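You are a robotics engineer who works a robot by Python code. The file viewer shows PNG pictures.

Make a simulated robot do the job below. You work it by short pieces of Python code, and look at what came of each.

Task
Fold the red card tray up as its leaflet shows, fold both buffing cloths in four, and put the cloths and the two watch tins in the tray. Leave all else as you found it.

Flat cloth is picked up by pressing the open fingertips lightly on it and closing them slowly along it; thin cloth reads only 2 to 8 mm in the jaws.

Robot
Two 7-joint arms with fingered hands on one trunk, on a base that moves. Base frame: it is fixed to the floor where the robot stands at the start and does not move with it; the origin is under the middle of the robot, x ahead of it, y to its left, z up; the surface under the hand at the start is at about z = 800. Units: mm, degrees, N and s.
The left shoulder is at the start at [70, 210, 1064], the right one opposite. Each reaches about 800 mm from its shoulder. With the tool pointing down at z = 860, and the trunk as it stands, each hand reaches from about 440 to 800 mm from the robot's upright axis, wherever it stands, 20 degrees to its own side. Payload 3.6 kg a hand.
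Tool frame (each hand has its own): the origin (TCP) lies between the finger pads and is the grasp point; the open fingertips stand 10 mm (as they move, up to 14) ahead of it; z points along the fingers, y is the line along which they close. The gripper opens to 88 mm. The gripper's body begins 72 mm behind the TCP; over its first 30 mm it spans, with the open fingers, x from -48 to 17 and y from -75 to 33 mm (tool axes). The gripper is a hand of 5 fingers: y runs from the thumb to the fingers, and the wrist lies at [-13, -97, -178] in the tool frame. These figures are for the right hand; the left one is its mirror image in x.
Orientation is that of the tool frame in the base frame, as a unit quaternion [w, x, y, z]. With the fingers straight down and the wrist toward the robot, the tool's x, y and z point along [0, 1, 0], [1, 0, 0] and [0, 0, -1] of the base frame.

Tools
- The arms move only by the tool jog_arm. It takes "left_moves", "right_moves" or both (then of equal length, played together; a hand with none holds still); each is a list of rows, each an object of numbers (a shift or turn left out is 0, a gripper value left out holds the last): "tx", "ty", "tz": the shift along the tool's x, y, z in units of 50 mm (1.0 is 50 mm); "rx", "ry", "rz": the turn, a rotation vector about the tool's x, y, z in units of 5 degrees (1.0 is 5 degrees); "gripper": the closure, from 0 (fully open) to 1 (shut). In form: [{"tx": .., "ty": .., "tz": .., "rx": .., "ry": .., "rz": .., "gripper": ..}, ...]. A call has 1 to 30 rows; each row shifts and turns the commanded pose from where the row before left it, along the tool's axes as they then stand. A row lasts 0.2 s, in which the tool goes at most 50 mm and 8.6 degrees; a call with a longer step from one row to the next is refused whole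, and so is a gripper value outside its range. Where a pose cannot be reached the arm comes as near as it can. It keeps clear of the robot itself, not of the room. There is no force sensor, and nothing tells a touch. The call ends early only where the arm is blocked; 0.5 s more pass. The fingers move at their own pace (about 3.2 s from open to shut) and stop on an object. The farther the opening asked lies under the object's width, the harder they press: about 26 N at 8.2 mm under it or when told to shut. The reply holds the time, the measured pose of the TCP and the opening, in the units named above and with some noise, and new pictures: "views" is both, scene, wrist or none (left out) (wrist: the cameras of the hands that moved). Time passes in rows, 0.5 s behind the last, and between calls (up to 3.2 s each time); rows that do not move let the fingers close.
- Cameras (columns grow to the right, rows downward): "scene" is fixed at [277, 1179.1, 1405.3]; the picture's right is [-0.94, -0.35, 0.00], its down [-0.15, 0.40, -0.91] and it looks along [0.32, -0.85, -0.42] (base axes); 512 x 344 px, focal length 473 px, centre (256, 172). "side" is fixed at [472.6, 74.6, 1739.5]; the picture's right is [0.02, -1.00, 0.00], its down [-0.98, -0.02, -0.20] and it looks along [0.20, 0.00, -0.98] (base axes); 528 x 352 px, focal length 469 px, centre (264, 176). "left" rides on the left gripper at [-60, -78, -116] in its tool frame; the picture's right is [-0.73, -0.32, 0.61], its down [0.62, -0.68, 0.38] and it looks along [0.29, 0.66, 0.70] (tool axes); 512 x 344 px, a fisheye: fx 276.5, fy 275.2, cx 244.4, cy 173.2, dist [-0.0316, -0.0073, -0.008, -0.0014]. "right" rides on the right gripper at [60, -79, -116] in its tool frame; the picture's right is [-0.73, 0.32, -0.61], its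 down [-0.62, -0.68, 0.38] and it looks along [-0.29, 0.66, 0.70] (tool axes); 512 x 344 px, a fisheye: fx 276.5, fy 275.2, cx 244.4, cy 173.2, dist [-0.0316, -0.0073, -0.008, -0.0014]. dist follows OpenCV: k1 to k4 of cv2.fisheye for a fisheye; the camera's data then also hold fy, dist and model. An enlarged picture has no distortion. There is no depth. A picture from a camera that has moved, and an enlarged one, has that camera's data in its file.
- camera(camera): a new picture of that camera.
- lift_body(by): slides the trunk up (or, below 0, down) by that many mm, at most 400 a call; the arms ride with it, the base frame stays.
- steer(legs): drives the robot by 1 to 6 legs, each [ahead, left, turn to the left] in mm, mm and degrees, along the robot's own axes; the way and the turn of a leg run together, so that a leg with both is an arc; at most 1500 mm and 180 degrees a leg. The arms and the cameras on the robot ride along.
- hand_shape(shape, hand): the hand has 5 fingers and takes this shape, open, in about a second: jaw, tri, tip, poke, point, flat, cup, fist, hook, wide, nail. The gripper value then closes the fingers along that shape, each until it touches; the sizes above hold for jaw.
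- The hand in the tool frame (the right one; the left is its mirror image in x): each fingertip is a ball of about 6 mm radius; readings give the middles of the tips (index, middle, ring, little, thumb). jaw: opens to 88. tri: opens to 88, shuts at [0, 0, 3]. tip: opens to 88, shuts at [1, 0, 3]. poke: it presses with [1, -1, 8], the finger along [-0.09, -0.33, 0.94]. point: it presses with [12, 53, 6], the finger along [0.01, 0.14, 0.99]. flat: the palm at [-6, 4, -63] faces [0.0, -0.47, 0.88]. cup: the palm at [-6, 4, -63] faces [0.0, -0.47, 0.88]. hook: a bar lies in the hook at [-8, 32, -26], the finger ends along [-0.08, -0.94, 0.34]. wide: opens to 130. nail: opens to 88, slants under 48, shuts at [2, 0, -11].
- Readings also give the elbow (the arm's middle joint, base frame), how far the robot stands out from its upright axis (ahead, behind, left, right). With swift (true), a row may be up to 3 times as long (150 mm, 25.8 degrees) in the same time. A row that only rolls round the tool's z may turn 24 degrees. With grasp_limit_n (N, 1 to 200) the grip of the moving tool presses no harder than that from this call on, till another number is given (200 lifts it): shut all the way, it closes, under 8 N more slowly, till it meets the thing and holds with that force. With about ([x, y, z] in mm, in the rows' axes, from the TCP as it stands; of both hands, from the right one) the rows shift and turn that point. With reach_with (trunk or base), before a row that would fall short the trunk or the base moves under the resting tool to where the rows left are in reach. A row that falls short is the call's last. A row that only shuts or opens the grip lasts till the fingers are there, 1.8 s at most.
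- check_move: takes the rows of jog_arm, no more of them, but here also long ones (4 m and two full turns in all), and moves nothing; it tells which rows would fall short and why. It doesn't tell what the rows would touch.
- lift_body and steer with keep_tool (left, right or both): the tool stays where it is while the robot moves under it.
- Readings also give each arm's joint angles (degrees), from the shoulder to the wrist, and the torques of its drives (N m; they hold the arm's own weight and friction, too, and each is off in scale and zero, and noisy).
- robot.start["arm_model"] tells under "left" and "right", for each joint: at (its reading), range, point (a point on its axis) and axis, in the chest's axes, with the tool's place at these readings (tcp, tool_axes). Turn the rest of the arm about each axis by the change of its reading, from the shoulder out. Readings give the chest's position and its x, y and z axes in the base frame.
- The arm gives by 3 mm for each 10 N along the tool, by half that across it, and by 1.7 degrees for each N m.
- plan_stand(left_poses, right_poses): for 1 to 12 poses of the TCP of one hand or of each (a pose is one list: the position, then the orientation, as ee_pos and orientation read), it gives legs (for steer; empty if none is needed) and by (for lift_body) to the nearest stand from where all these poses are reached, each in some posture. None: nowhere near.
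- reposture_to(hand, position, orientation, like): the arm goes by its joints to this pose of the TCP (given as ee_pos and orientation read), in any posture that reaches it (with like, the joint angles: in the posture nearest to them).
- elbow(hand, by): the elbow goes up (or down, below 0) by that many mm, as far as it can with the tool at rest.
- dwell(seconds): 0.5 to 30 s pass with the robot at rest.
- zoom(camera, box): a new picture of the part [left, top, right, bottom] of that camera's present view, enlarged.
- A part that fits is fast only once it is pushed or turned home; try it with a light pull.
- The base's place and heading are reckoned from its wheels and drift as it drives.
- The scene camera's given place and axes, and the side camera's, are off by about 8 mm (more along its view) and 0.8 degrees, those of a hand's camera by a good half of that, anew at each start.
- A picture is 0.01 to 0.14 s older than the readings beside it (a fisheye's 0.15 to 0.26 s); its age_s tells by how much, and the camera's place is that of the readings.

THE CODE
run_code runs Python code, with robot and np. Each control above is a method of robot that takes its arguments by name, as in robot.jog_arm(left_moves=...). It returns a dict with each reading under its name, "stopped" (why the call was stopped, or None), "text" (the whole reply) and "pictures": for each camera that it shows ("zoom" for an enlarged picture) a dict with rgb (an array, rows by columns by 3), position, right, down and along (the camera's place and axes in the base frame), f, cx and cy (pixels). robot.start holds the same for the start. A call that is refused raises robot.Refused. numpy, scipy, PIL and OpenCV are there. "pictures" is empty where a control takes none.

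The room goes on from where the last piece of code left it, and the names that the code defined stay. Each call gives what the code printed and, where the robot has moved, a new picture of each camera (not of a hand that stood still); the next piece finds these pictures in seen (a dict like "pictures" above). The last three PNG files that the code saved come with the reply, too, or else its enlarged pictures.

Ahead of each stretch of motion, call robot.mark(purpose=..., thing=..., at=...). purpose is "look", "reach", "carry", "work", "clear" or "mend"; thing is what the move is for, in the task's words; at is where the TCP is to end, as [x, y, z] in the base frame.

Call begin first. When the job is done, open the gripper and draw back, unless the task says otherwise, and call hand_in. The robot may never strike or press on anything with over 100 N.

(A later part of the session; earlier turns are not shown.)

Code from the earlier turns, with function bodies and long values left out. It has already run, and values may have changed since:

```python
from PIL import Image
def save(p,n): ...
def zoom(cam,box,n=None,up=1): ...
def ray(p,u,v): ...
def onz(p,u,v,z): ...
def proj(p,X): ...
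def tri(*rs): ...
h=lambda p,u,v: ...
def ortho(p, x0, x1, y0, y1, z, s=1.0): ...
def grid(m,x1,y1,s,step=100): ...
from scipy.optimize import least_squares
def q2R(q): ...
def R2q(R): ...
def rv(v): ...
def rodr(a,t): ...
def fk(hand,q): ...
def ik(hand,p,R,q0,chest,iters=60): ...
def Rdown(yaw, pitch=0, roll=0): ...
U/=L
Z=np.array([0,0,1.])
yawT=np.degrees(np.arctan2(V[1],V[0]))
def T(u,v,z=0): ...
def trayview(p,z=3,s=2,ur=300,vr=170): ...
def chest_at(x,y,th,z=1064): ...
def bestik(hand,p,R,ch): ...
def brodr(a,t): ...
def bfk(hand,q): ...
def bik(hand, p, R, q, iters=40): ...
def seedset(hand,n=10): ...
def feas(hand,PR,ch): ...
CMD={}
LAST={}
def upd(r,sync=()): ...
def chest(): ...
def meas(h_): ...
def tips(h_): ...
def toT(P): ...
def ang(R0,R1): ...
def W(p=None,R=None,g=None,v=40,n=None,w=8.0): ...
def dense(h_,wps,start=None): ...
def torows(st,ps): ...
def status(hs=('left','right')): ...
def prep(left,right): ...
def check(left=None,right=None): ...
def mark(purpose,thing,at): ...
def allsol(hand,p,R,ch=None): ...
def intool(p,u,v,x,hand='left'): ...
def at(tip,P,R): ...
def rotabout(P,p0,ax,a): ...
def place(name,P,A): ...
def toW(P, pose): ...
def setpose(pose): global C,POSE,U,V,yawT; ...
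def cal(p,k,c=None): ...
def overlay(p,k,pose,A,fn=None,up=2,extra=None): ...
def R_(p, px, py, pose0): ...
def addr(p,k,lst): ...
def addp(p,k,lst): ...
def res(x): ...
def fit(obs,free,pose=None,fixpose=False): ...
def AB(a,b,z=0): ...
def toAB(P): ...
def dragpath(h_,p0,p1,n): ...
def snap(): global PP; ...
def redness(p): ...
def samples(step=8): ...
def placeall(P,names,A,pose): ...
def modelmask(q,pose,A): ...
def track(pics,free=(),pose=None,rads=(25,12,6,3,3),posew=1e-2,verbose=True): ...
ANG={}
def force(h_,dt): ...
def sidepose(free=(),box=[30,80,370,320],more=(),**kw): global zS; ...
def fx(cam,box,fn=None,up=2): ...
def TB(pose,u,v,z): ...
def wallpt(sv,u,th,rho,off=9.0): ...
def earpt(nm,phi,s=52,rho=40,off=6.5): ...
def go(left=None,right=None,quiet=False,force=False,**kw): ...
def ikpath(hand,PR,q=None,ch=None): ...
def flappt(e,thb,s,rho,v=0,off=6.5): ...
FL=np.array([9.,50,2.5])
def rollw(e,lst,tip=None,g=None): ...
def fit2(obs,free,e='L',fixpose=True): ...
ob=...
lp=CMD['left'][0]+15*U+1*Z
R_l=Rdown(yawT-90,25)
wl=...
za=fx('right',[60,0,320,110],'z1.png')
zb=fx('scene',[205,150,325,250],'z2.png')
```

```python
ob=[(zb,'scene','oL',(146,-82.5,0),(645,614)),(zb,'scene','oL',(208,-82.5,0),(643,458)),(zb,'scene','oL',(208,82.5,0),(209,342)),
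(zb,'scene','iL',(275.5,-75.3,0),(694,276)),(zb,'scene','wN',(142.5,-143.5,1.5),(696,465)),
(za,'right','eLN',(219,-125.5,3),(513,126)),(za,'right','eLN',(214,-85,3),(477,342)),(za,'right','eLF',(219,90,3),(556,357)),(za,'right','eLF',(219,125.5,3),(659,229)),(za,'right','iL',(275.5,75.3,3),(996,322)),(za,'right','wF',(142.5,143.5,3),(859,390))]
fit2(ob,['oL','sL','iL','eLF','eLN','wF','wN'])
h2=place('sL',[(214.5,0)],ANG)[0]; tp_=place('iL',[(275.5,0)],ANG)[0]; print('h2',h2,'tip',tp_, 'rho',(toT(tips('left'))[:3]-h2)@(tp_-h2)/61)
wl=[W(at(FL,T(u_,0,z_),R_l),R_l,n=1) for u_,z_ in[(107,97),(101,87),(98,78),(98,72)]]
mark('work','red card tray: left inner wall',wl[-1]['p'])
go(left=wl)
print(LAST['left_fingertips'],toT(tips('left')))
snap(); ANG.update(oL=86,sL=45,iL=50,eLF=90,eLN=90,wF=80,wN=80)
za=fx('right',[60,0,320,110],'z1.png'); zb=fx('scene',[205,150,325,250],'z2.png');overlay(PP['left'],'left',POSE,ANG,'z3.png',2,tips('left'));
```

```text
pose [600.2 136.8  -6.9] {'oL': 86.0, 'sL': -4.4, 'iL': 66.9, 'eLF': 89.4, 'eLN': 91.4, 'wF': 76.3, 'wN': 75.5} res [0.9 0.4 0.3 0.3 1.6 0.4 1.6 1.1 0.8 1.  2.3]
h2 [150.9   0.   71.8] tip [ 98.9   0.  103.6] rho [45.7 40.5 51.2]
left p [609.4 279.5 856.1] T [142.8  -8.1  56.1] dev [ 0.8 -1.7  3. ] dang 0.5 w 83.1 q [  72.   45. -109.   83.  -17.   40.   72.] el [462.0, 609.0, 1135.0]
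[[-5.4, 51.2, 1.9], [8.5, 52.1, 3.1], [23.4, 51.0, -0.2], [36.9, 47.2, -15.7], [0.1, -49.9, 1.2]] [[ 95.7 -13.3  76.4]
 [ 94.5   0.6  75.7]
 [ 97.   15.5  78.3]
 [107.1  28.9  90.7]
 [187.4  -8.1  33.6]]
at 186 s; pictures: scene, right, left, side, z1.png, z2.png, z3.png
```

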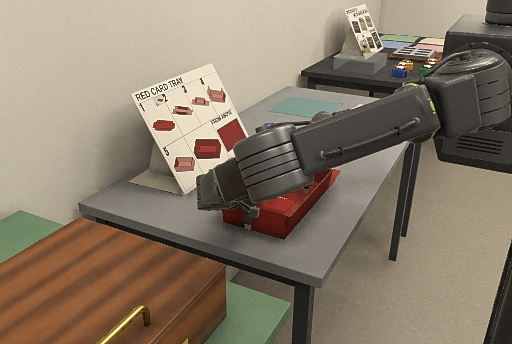

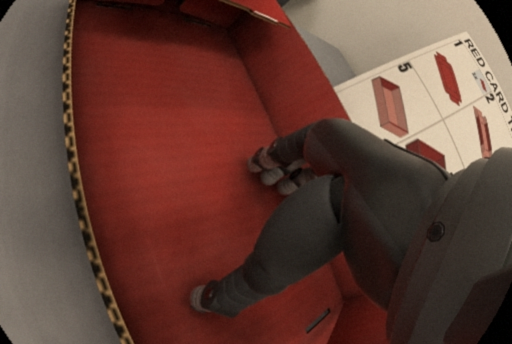

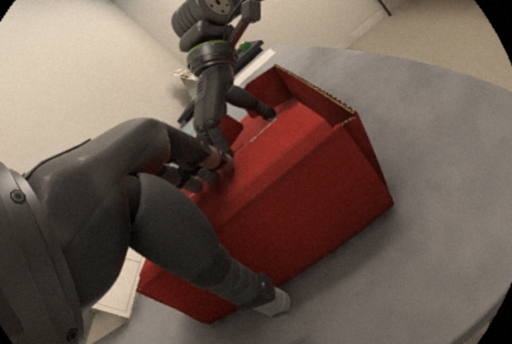

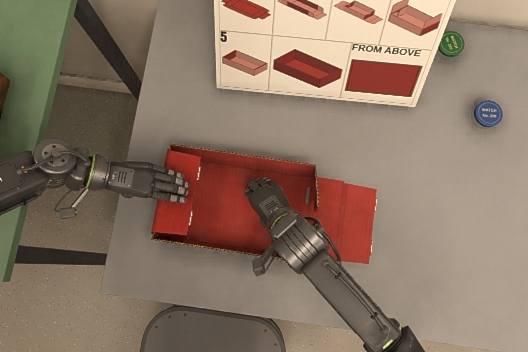

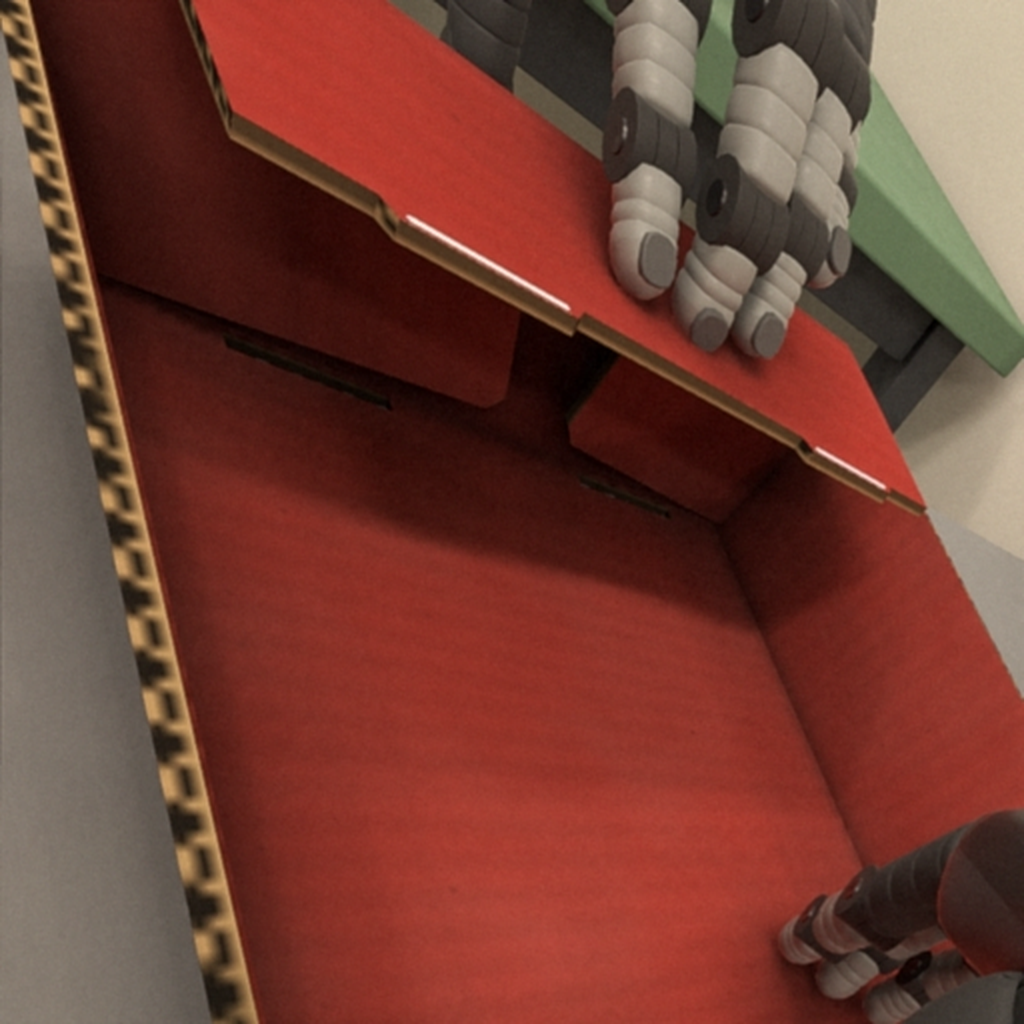

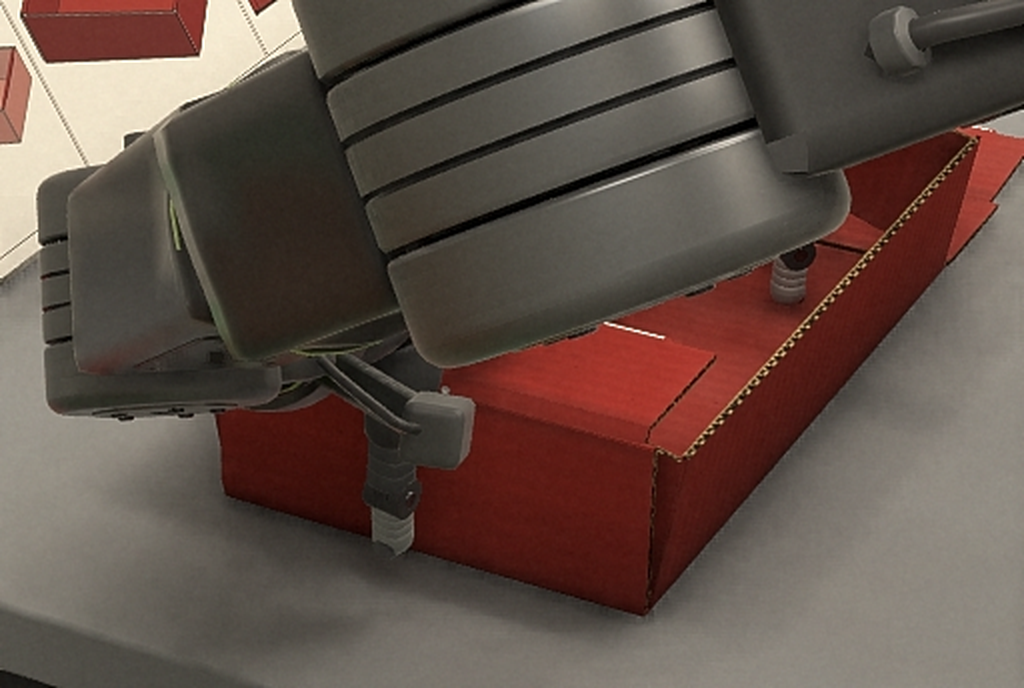

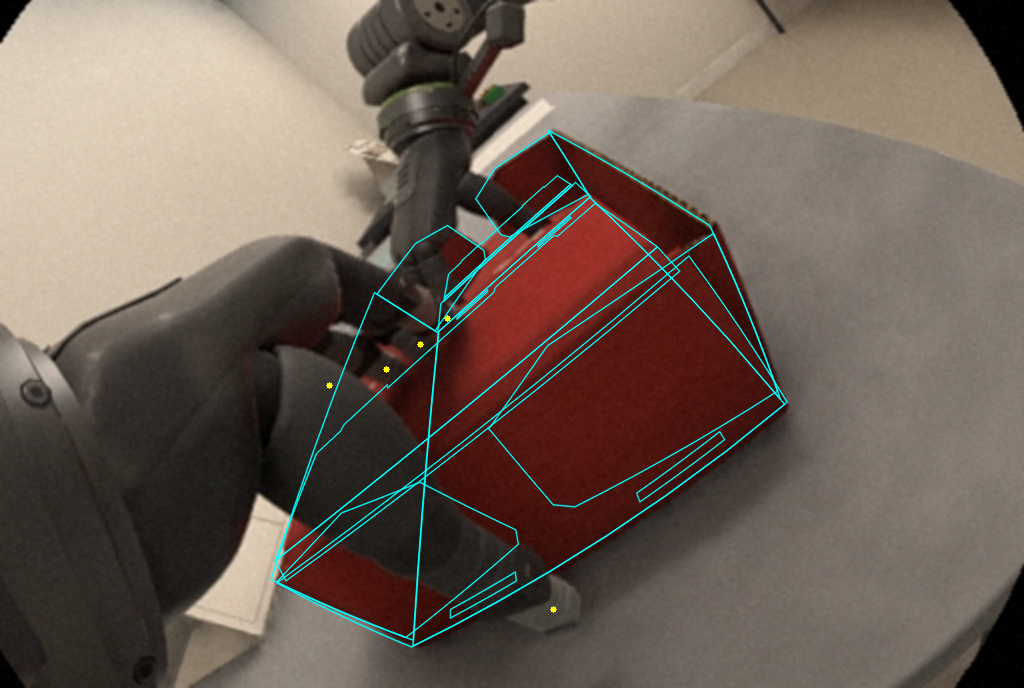

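```python
def grip2(e,f,t,n=1):
    # f: middle finger centre (u,z), t: thumb centre (u,z), in the frame of end e (u counted outward)
    su=1 if e=='L' else -1; d=np.hypot(t[0]-f[0],t[1]-f[1]); g=float(np.clip((100-d)/87,0,1)); pit=np.degrees(np.arctan2(f[1]-t[1],t[0]-f[0]))
    R_=Rdown(yawT-90*su,pit); return W(at(np.array([9.*su,d/2,2.5]),T(su*f[0],0,f[1]),R_),R_,g=g,n=n)
wl=[grip2('L',(97,66),(172,36),4),grip2('L',(96,59),(159,42),3),grip2('L',(101,47),(157,39),2),grip2('L',(111,38),(157,35),3),grip2('L',(121,32),(156,31),2)]
mark('work','red card tray: left inner wall',wl[-1]['p'])
go(left=wl,grasp_limit_n=25)
print(LAST['left_fingertips'],toT(tips('left')))
snap(); ANG.update(oL=90,sL=75,iL=90,eLF=90,eLN=90,wF=87,wN=87)
za=fx('right',[60,0,320,110],'z1.png'); zb=fx('scene',[205,150,325,250],'z2.png');overlay(PP['left'],'left',POSE,ANG,'z3.png',2,tips('left'));
```

```text
left p [608.6 271.9 836.7] T [135.2  -8.   36.7] dev [ 0.6 -3.5  2.7] dang 0.4 w 36.3 q [  93.   31. -135.   89.  -28.   25.   95.] el [506.0, 547.0, 1210.0]
[[-4.7, 26.2, 3.7], [9.0, 26.6, 2.5], [22.9, 25.8, 0.6], [36.5, 23.2, -10.1], [0.2, -20.1, 1.7]] [[108.9 -12.8  33.7]
 [108.5   0.9  35. ]
 [109.2  14.8  36.9]
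 [112.1  28.4  47.6]
 [155.2  -7.6  34.4]]
at 192 s; pictures: scene, left, side, z1.png, z2.png, z3.png
```

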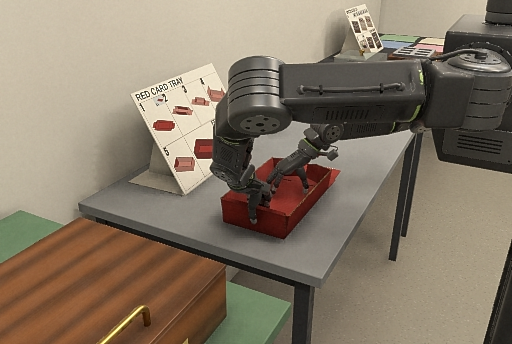

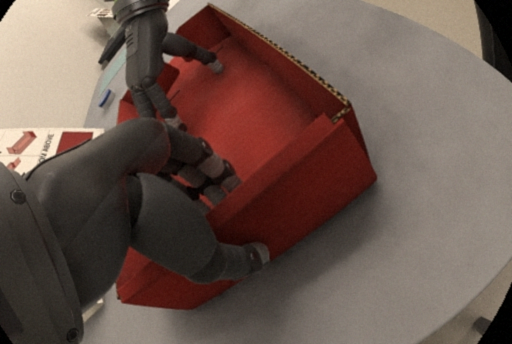

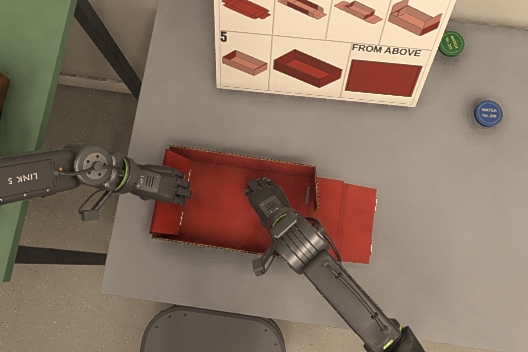

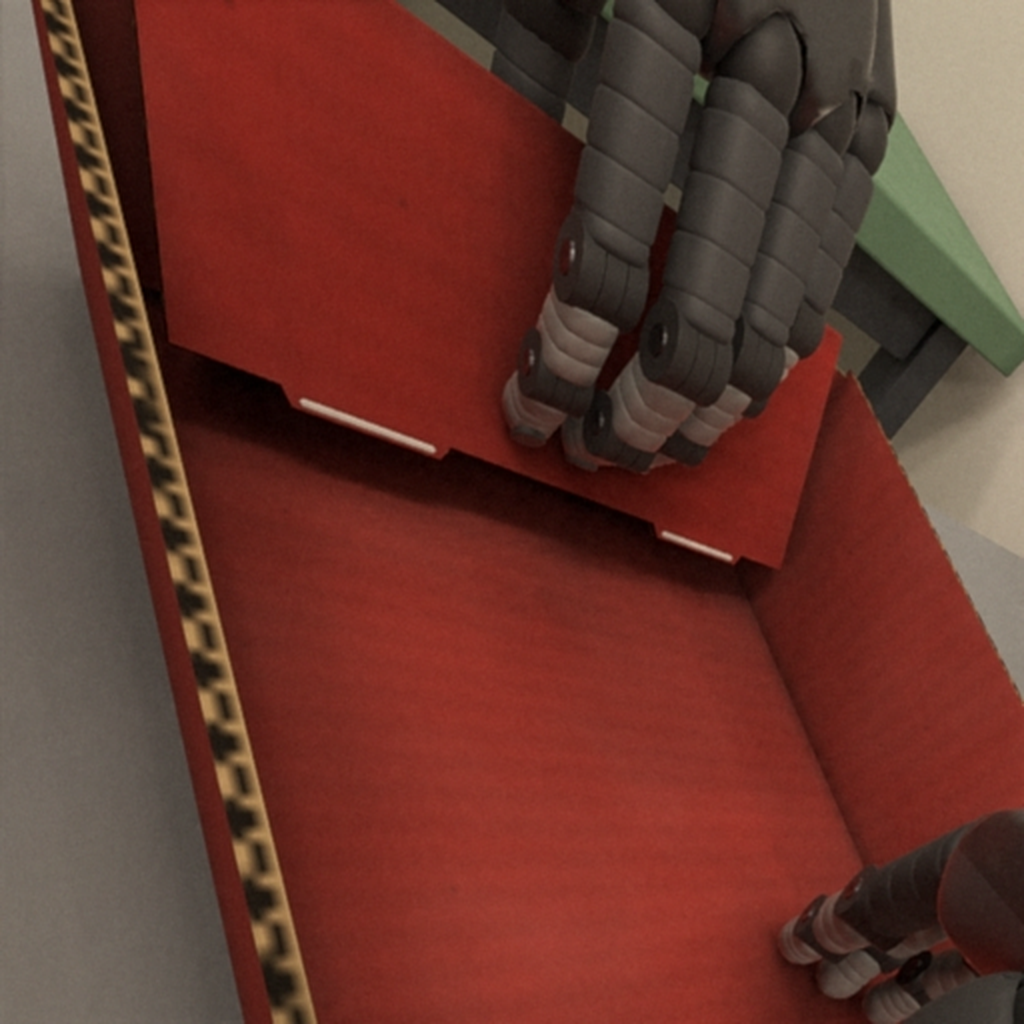

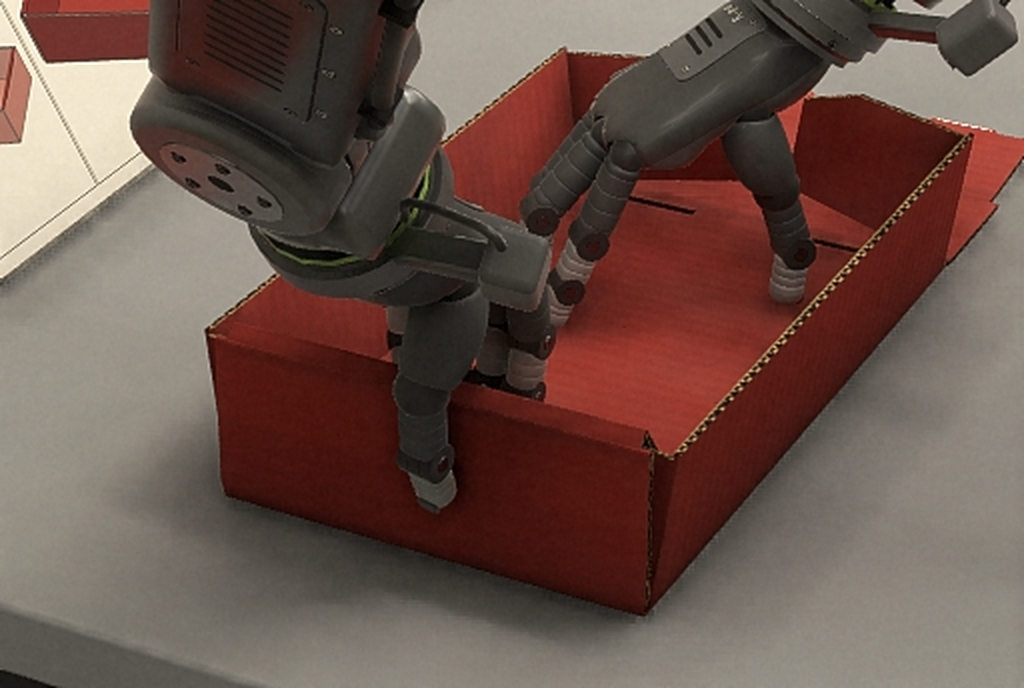

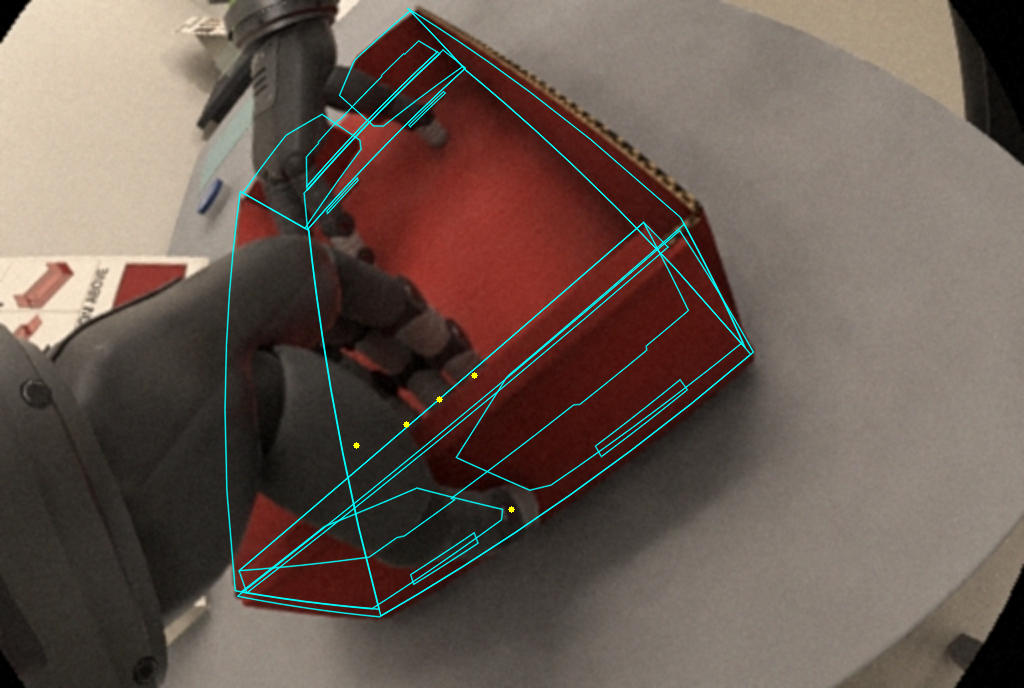

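```python
RP=Rdown(yawT-90,0)
mark('work','red card tray: left inner wall',T(141.5,-9,31))
r=go(left=[W(T(141.5,-9,31),RP,g=1.0,n=4),W(n=3)],grasp_limit_n=200)
print(r['text'][:300])
print(LAST['left_fingertips'],toT(tips('left')))
snap(); ANG.update(oL=90,sL=80,iL=100,eLF=90,eLN=90,wF=88,wN=88)
za=fx('right',[60,0,320,110],'z1.png'); zb=fx('scene',[205,150,325,250],'z2.png');overlay(PP['left'],'left',POSE,ANG,'z3.png',2,tips('left'));
```

```text
left p [608.8 273.7 834.7] T [137.   -8.   34.7] dev [ 0.5 -4.6  3.7] dang 0.5 w 36.0 q [  93.   30. -136.   89.  -28.   24.   96.] el [508.0, 543.0, 1213.0]
clock: 194.5
left_ee_pos: [608.8, 273.7, 834.7]
left_orientation: [0.003, 0.998, -0.063, 0.001]
left_grip_width: 36.0
left_shape: jaw
left_fingertips: [[-4.8, 25.4, 2.9], [9.0, 26.6, 2.5], [22.7, 24.9, -0.3], [36.5, 23.2, -10.1], [0.2, -20.1, 1.7]]
left_joint angles: [93.4, 30.1, -135.9, 88.9, -27.7
[[-4.8, 25.4, 2.9], [9.0, 26.6, 2.5], [22.7, 24.9, -0.3], [36.5, 23.2, -10.1], [0.2, -20.1, 1.7]] [[111.6 -12.9  31.9]
 [110.3   0.9  32.4]
 [112.   14.6  35.2]
 [113.6  28.4  45. ]
 [157.1  -7.7  32.9]]
at 196 s; pictures: scene, side, z1.png, z2.png, z3.png
```

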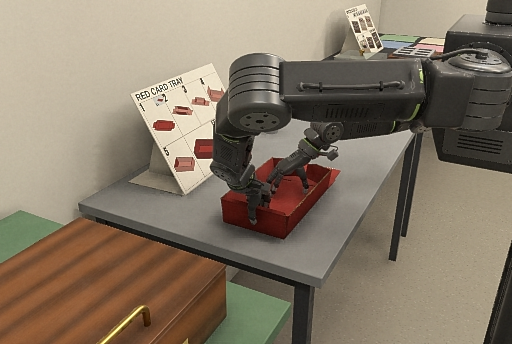

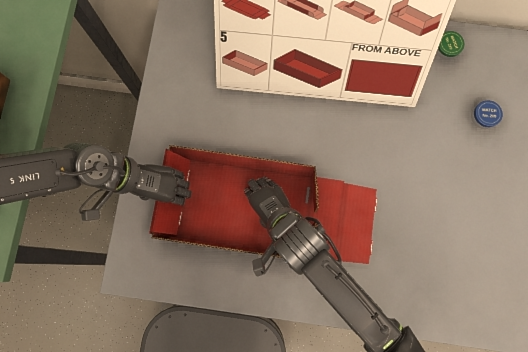

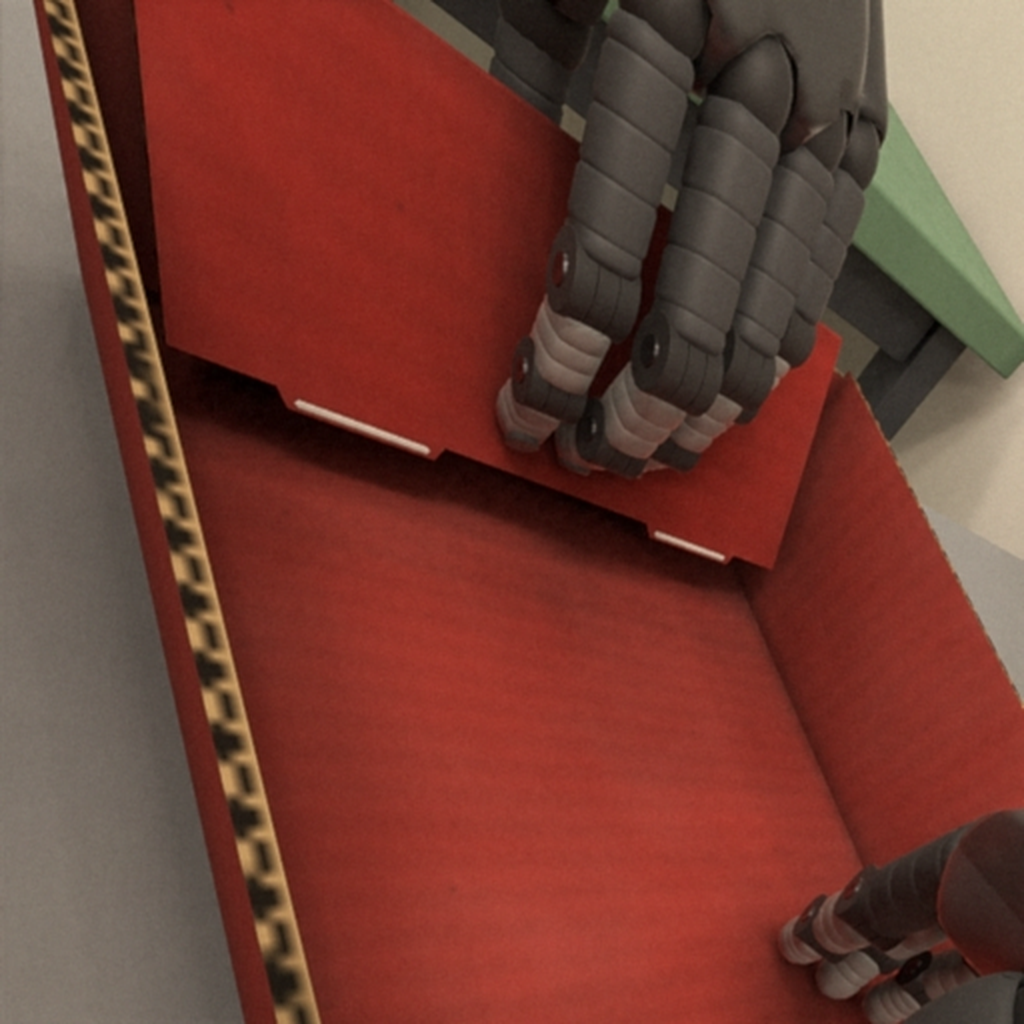

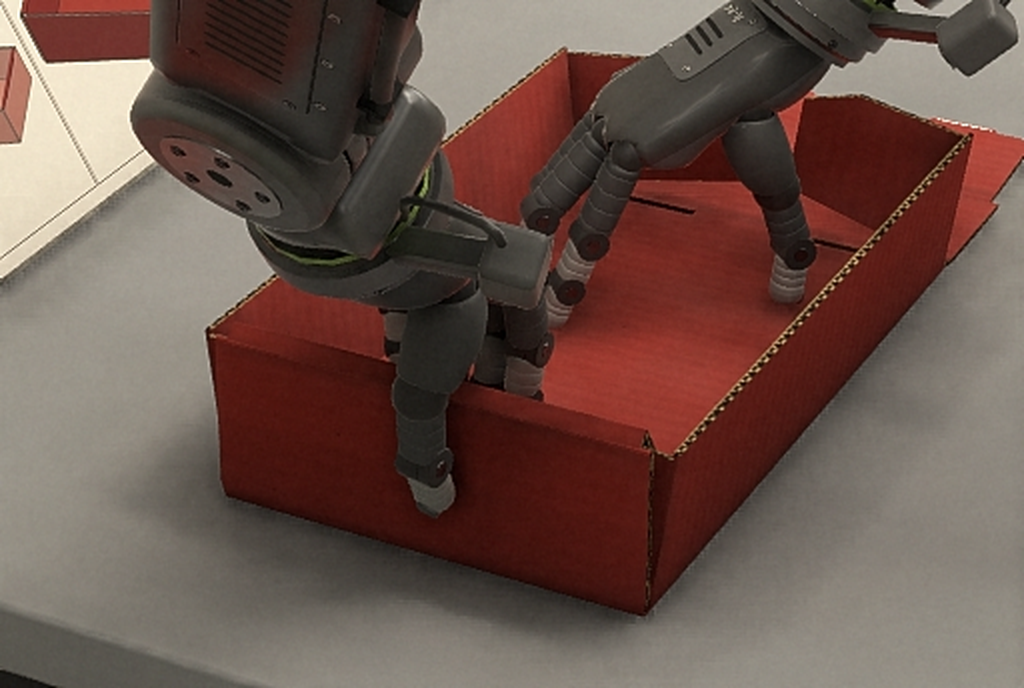

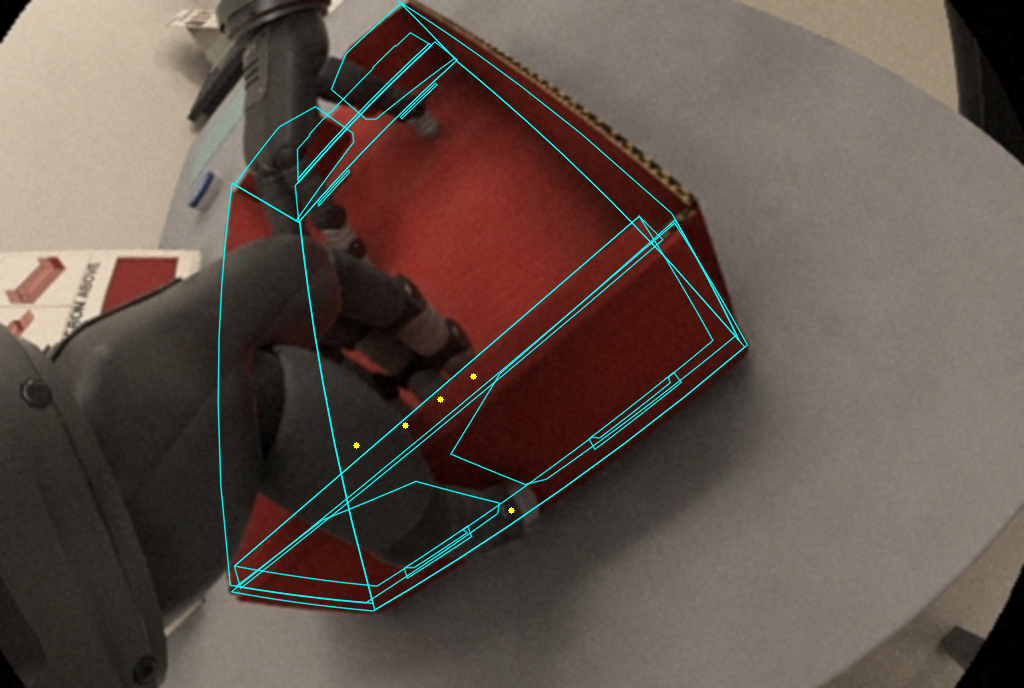

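```python
ze=fx('left',[285,75,385,155],'z1.png'); zf=fx('scene',[268,200,298,225],'z2.png')
ob=[(zb,'scene','oL',(146,-82.5,0),(645,614)),(zb,'scene','oL',(208,-82.5,0),(649,449)),(zb,'scene','oL',(208,82.5,0),(212,336)),(zb,'scene','wN',(142.5,-143.5,1.5),(671,456)),(zb,'scene','wF',(142.5,143.5,0),(206,329)),
(za,'right','iL',(275.5,75.3,0),(772,568)),(za,'right','iL',(275.5,-75.3,0),(167,344)),(za,'right','iL',(214.5,78.3,0),(841,338)),(za,'right','wF',(142.5,143.5,3),(849,375))]
ANG.update(sL=45,iL=105)
fit2(ob,['oL','sL','iL','wF','wN']); print(place('sL',[(206.5,0),(214.5,0)],ANG),place('iL',[(275.5,0)],ANG))
zg=fx('right',[190,0,290,60],'z3.png')
```

```text
pose [600.  136.8  -6.8] {'oL': 88.1, 'sL': 49.2, 'iL': 99.9, 'wF': 83.9, 'wN': 85.7} res [0.2 2.2 1.6 2.  0.6 0.2 0.6 2.3 1.9]
[[147.5   0.   64. ]
 [141.6   0.   69.4]] [[108.5   0.   18.2]]
at 200 s; pictures: z1.png, z2.png, z3.png
```

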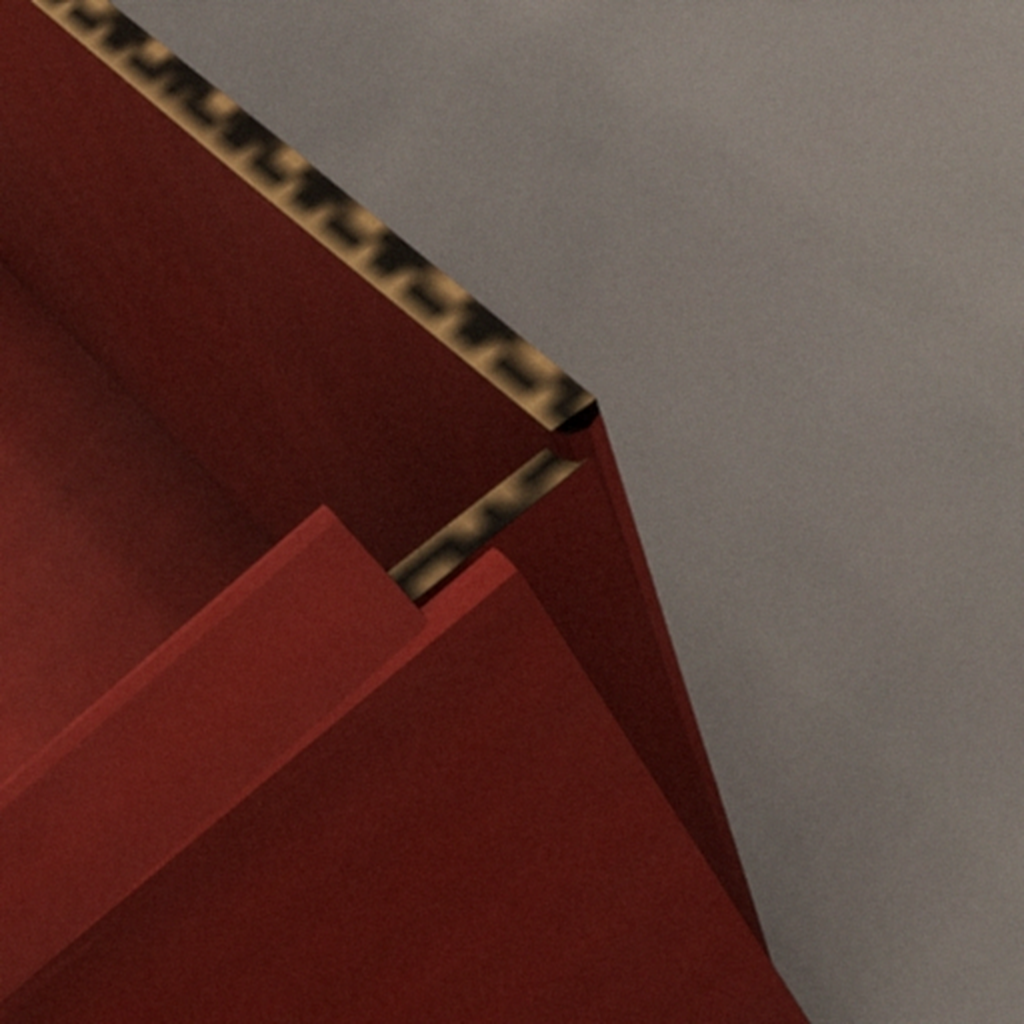

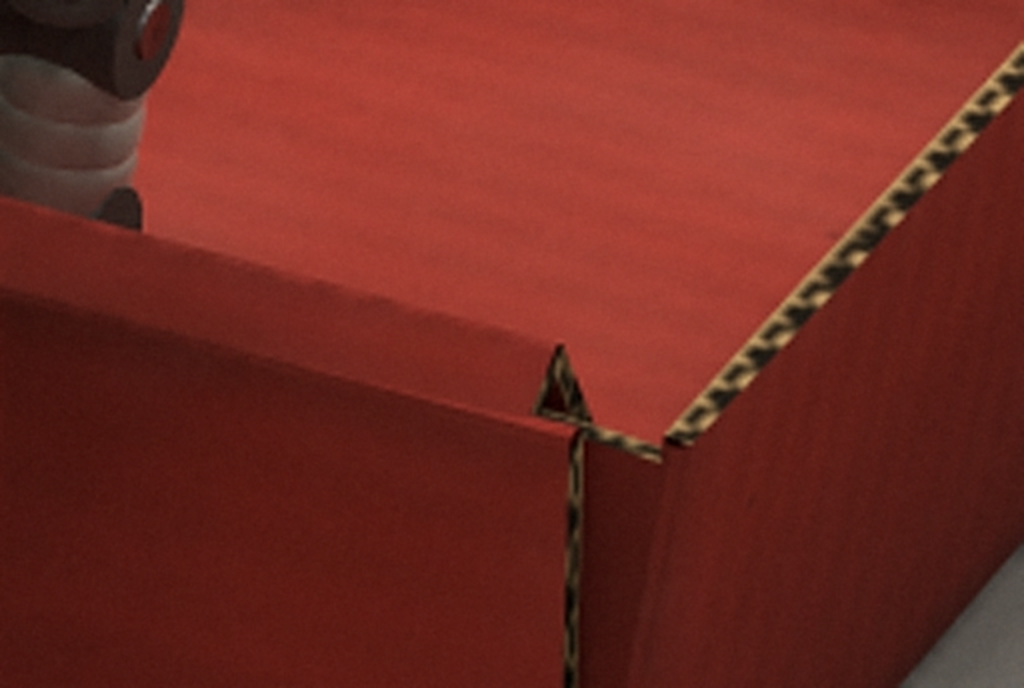

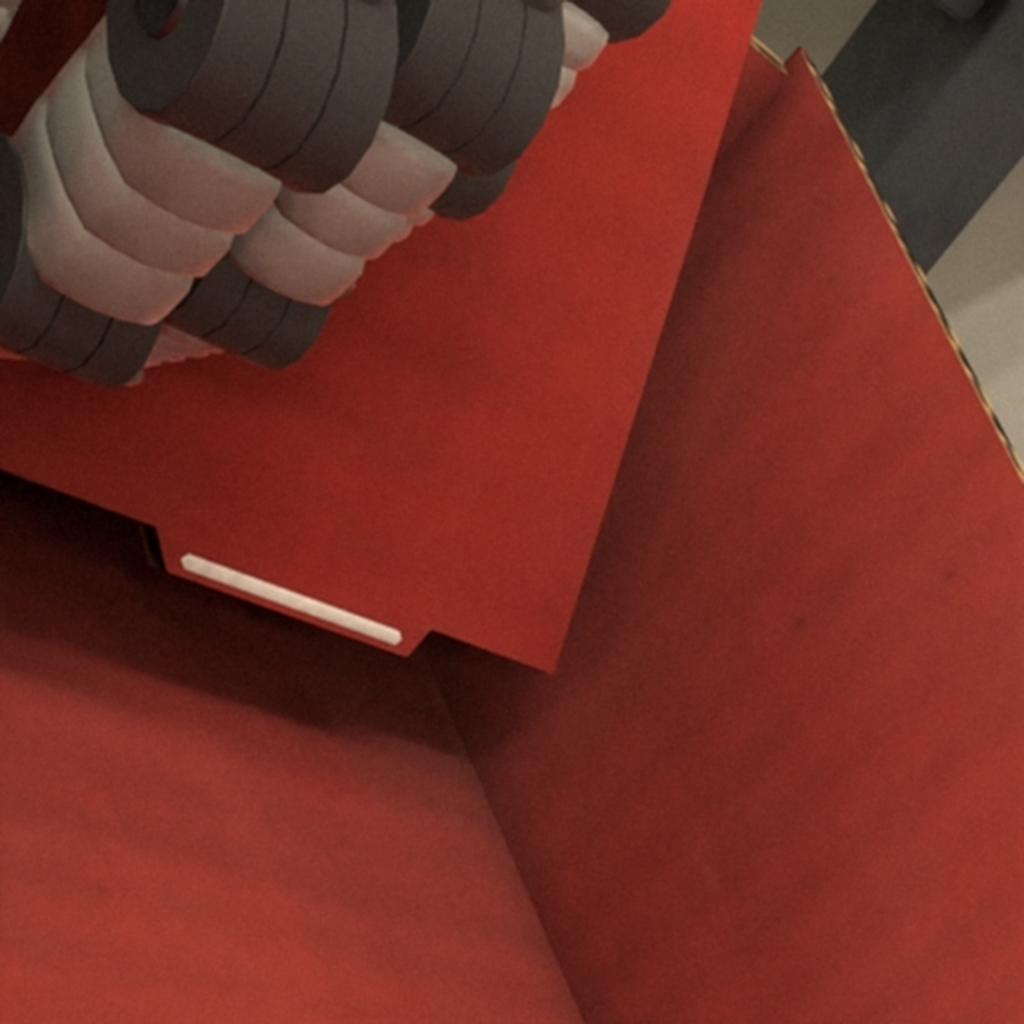

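```python
RB=Rdown(yawT,0.5)
ANG.update(eRF=80,eRN=78)
wr=[W(n=2),W(T(-56,-3,50),n=2),W(T(-90,0,100),Rdown(yawT+22,0.5),n=3),W(T(-149,0,92),RB,g=0.17,n=3)]
wl=[W(T(133.5,-9,35),g=0.55,n=2)]
mark('reach','red card tray: right ears',wr[-1]['p'])
go(left=wl,right=wr)
print(LAST['left_fingertips'],toT(tips('left')),LAST['right_fingertips'],toT(tips('right')))
snap()
za=fx('right',[40,110,300,344]); zb=fx('scene',[215,145,350,245]); zS=fx('side',[140,120,400,290])
overlay(za,'right',POSE,ANG,'z1.png',2,tips('right'));overlay(zb,'scene',POSE,ANG,'z2.png',2,tips('right'));overlay(zS,'side',POSE,ANG,'z3.png',2,tips('right'));
```

```text
left p [607.9 267.8 835.8] T [131.   -7.6  35.8] dev [ 1.1 -2.6  0.8] dang 0.3 w 40.3 q [  94.   29. -137.   90.  -28.   24.   97.] el [510.0, 538.0, 1217.0]
right p [582.6 -11.8 892. ] T [-149.6    0.2   92. ] dev [ 0.1 -0.6  0. ] dang 0.2 w 74.4 q [ 30.  50. -48. 121.  25. -77.  55.] el [268.1, -211.0, 1041.0]
[[-4.8, 25.4, 2.9], [8.8, 26.4, 2.6], [23.2, 26.1, -0.4], [35.7, 27.7, -9.5], [0.2, -26.7, 1.9]] [[105.7 -12.6  33. ]
 [104.6   1.   33.3]
 [104.7  15.4  36.3]
 [103.1  27.9  45.4]
 [157.7  -7.2  33.8]] [[4.7, 30.8, 5.5], [-10.2, 39.1, 2.7], [-23.9, 43.3, 0.0], [-36.0, 43.2, -14.8], [0.0, -26.2, 4.4]] [[-144.8   31.    86.7]
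 [-159.7   39.3   89.6]
 [-173.4   43.5   92.3]
 [-185.5   43.4  107.1]
 [-149.7  -26.    87.4]]
at 203 s; pictures: scene, right, left, side, z1.png, z2.png, z3.png
```

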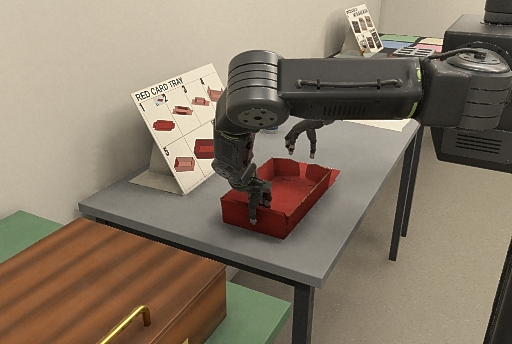

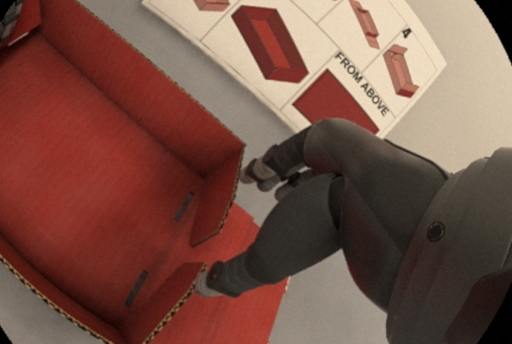

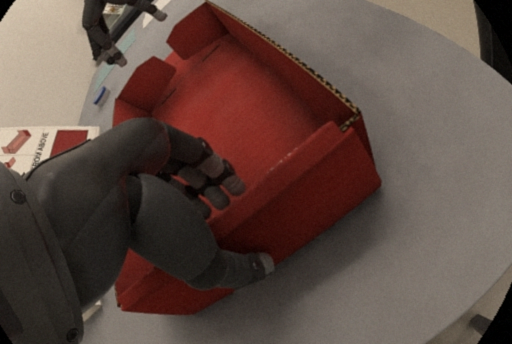

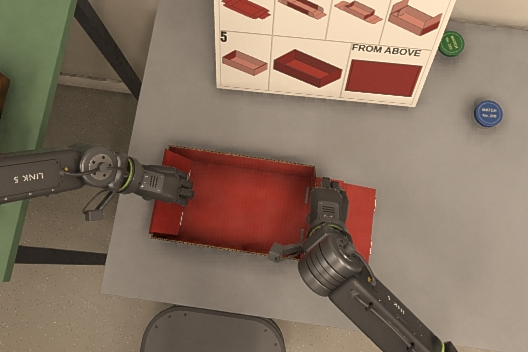

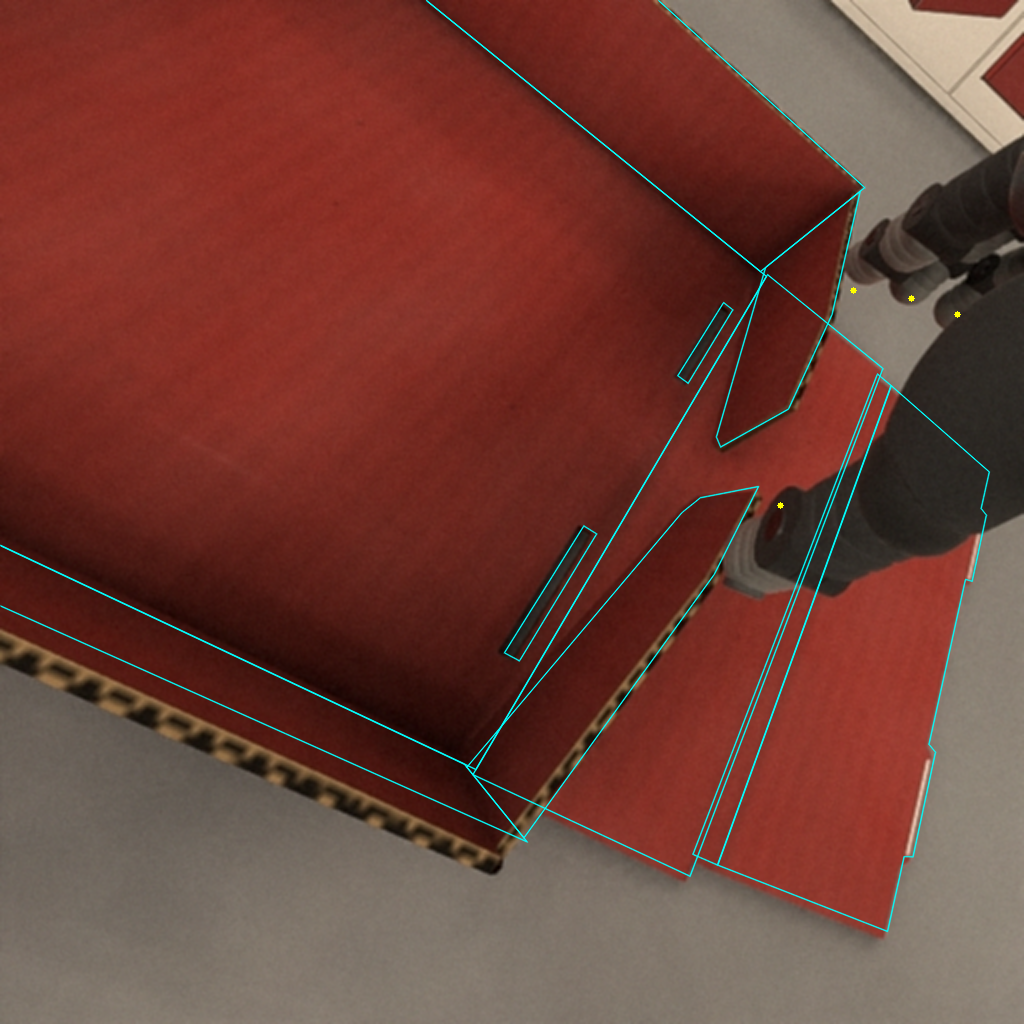

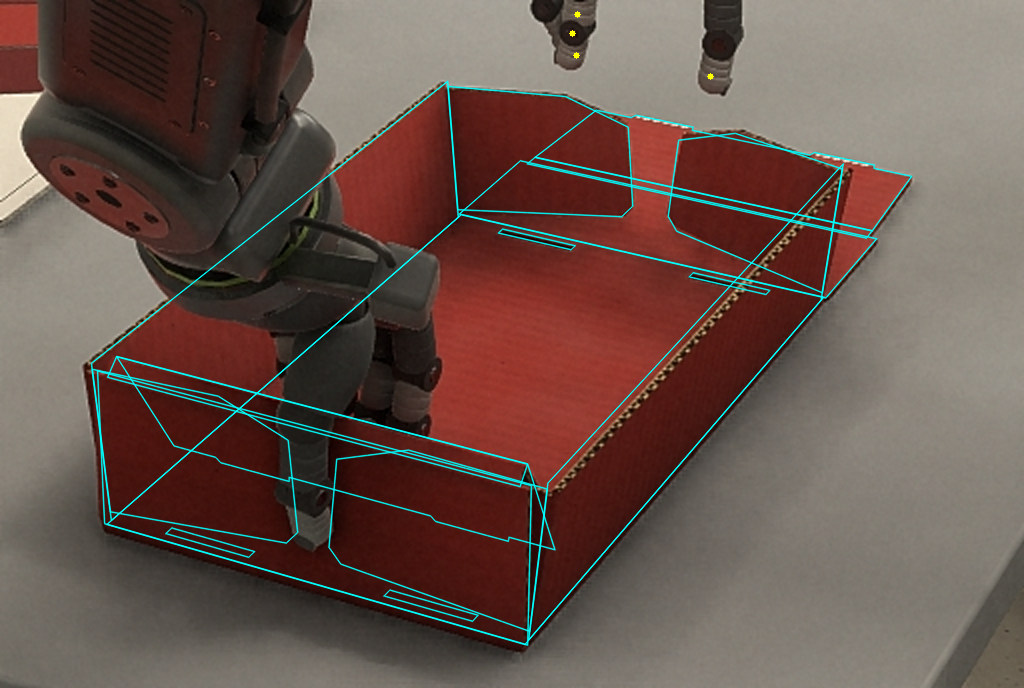

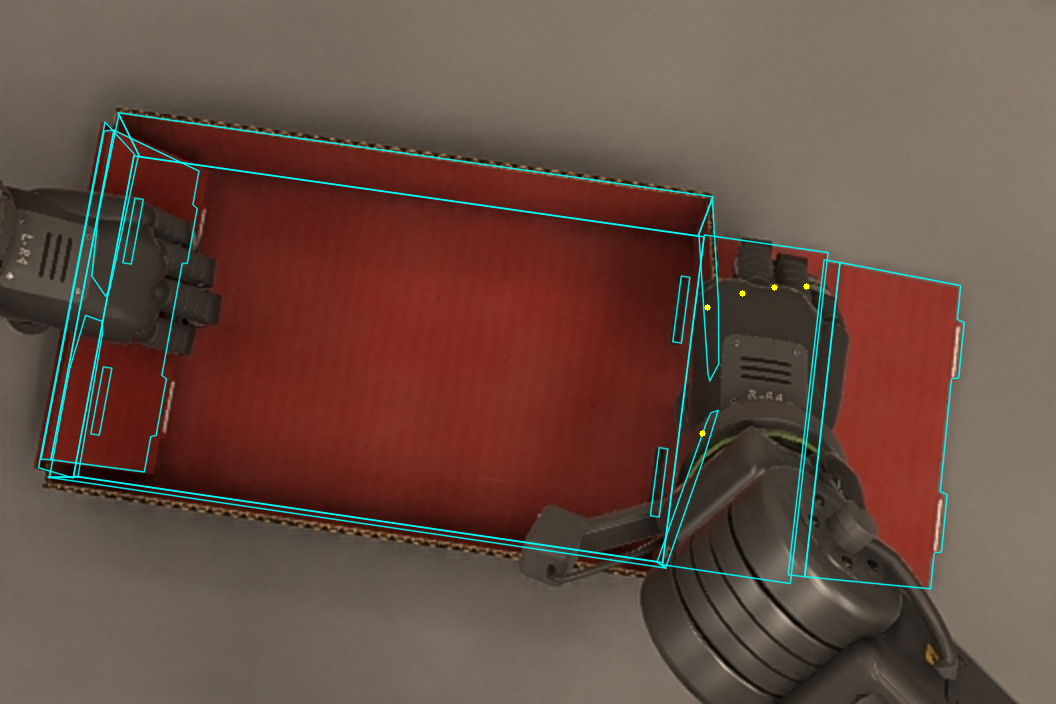

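```python
snap()
for k in ['left','right']:
    Image.fromarray(PP[k]['rgb']).resize((1024,688),Image.BICUBIC).save(k+'.png')
zS=zoom('side',[80,110,330,290],'zs.png')
```

```text
at 203 s; pictures: left.png, right.png, zs.png
```

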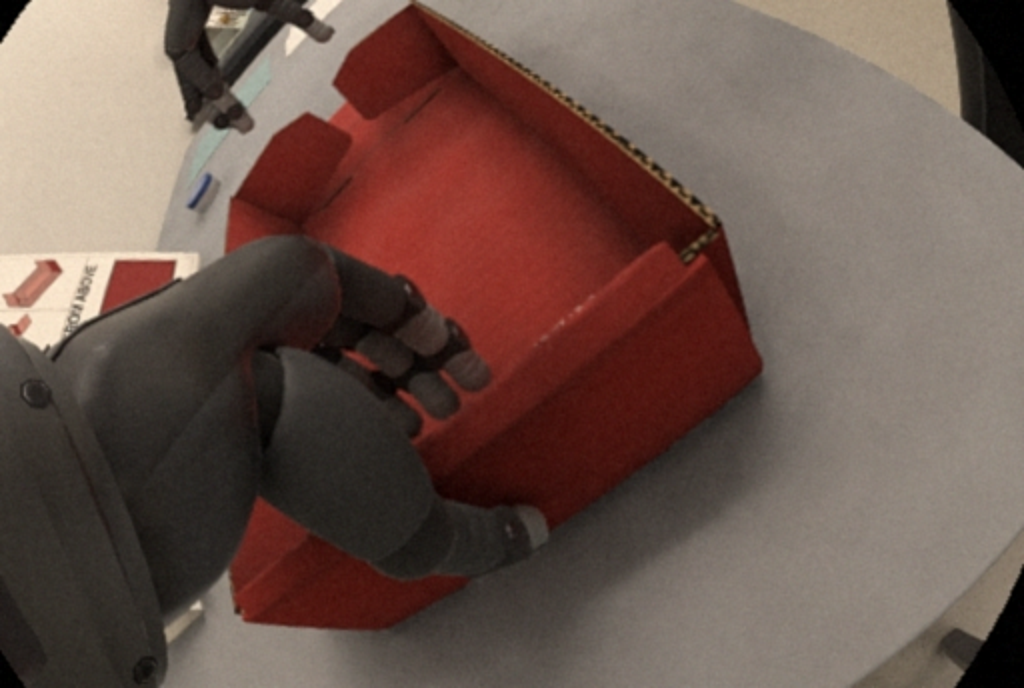

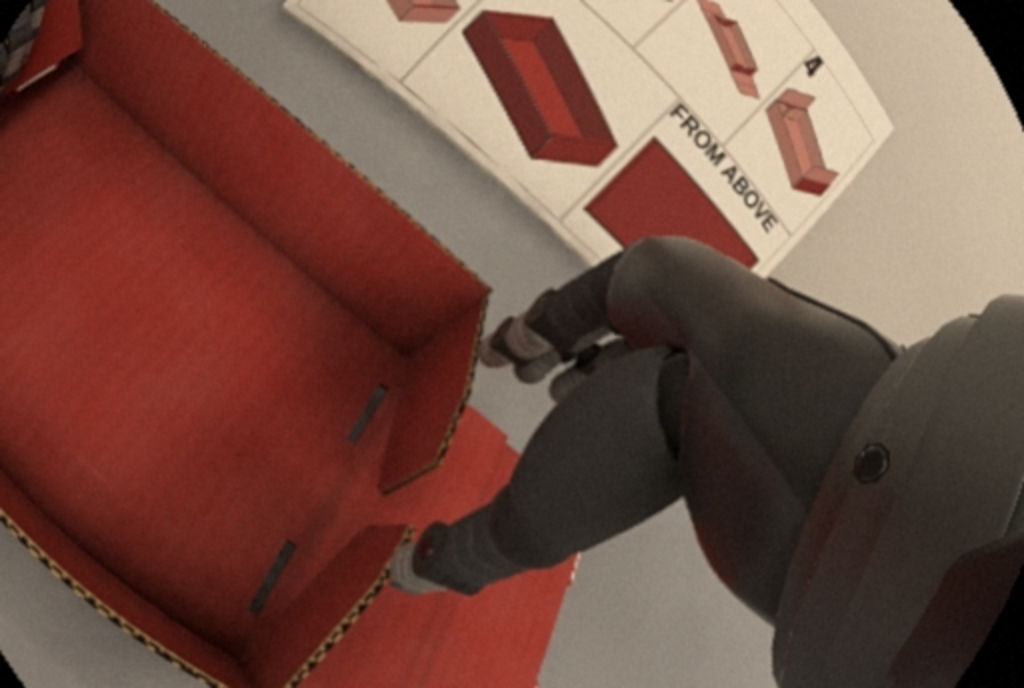

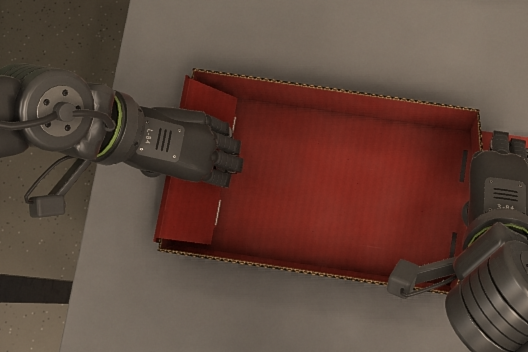

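```python
r=robot.camera(camera='right'); print([k for k in r.keys()])
print(r['text'][:1500])
```

```text
['stopped', 'text', 'taken', 'pictures']
taken
at 203 s; pictures: none, as the robot has not moved
```

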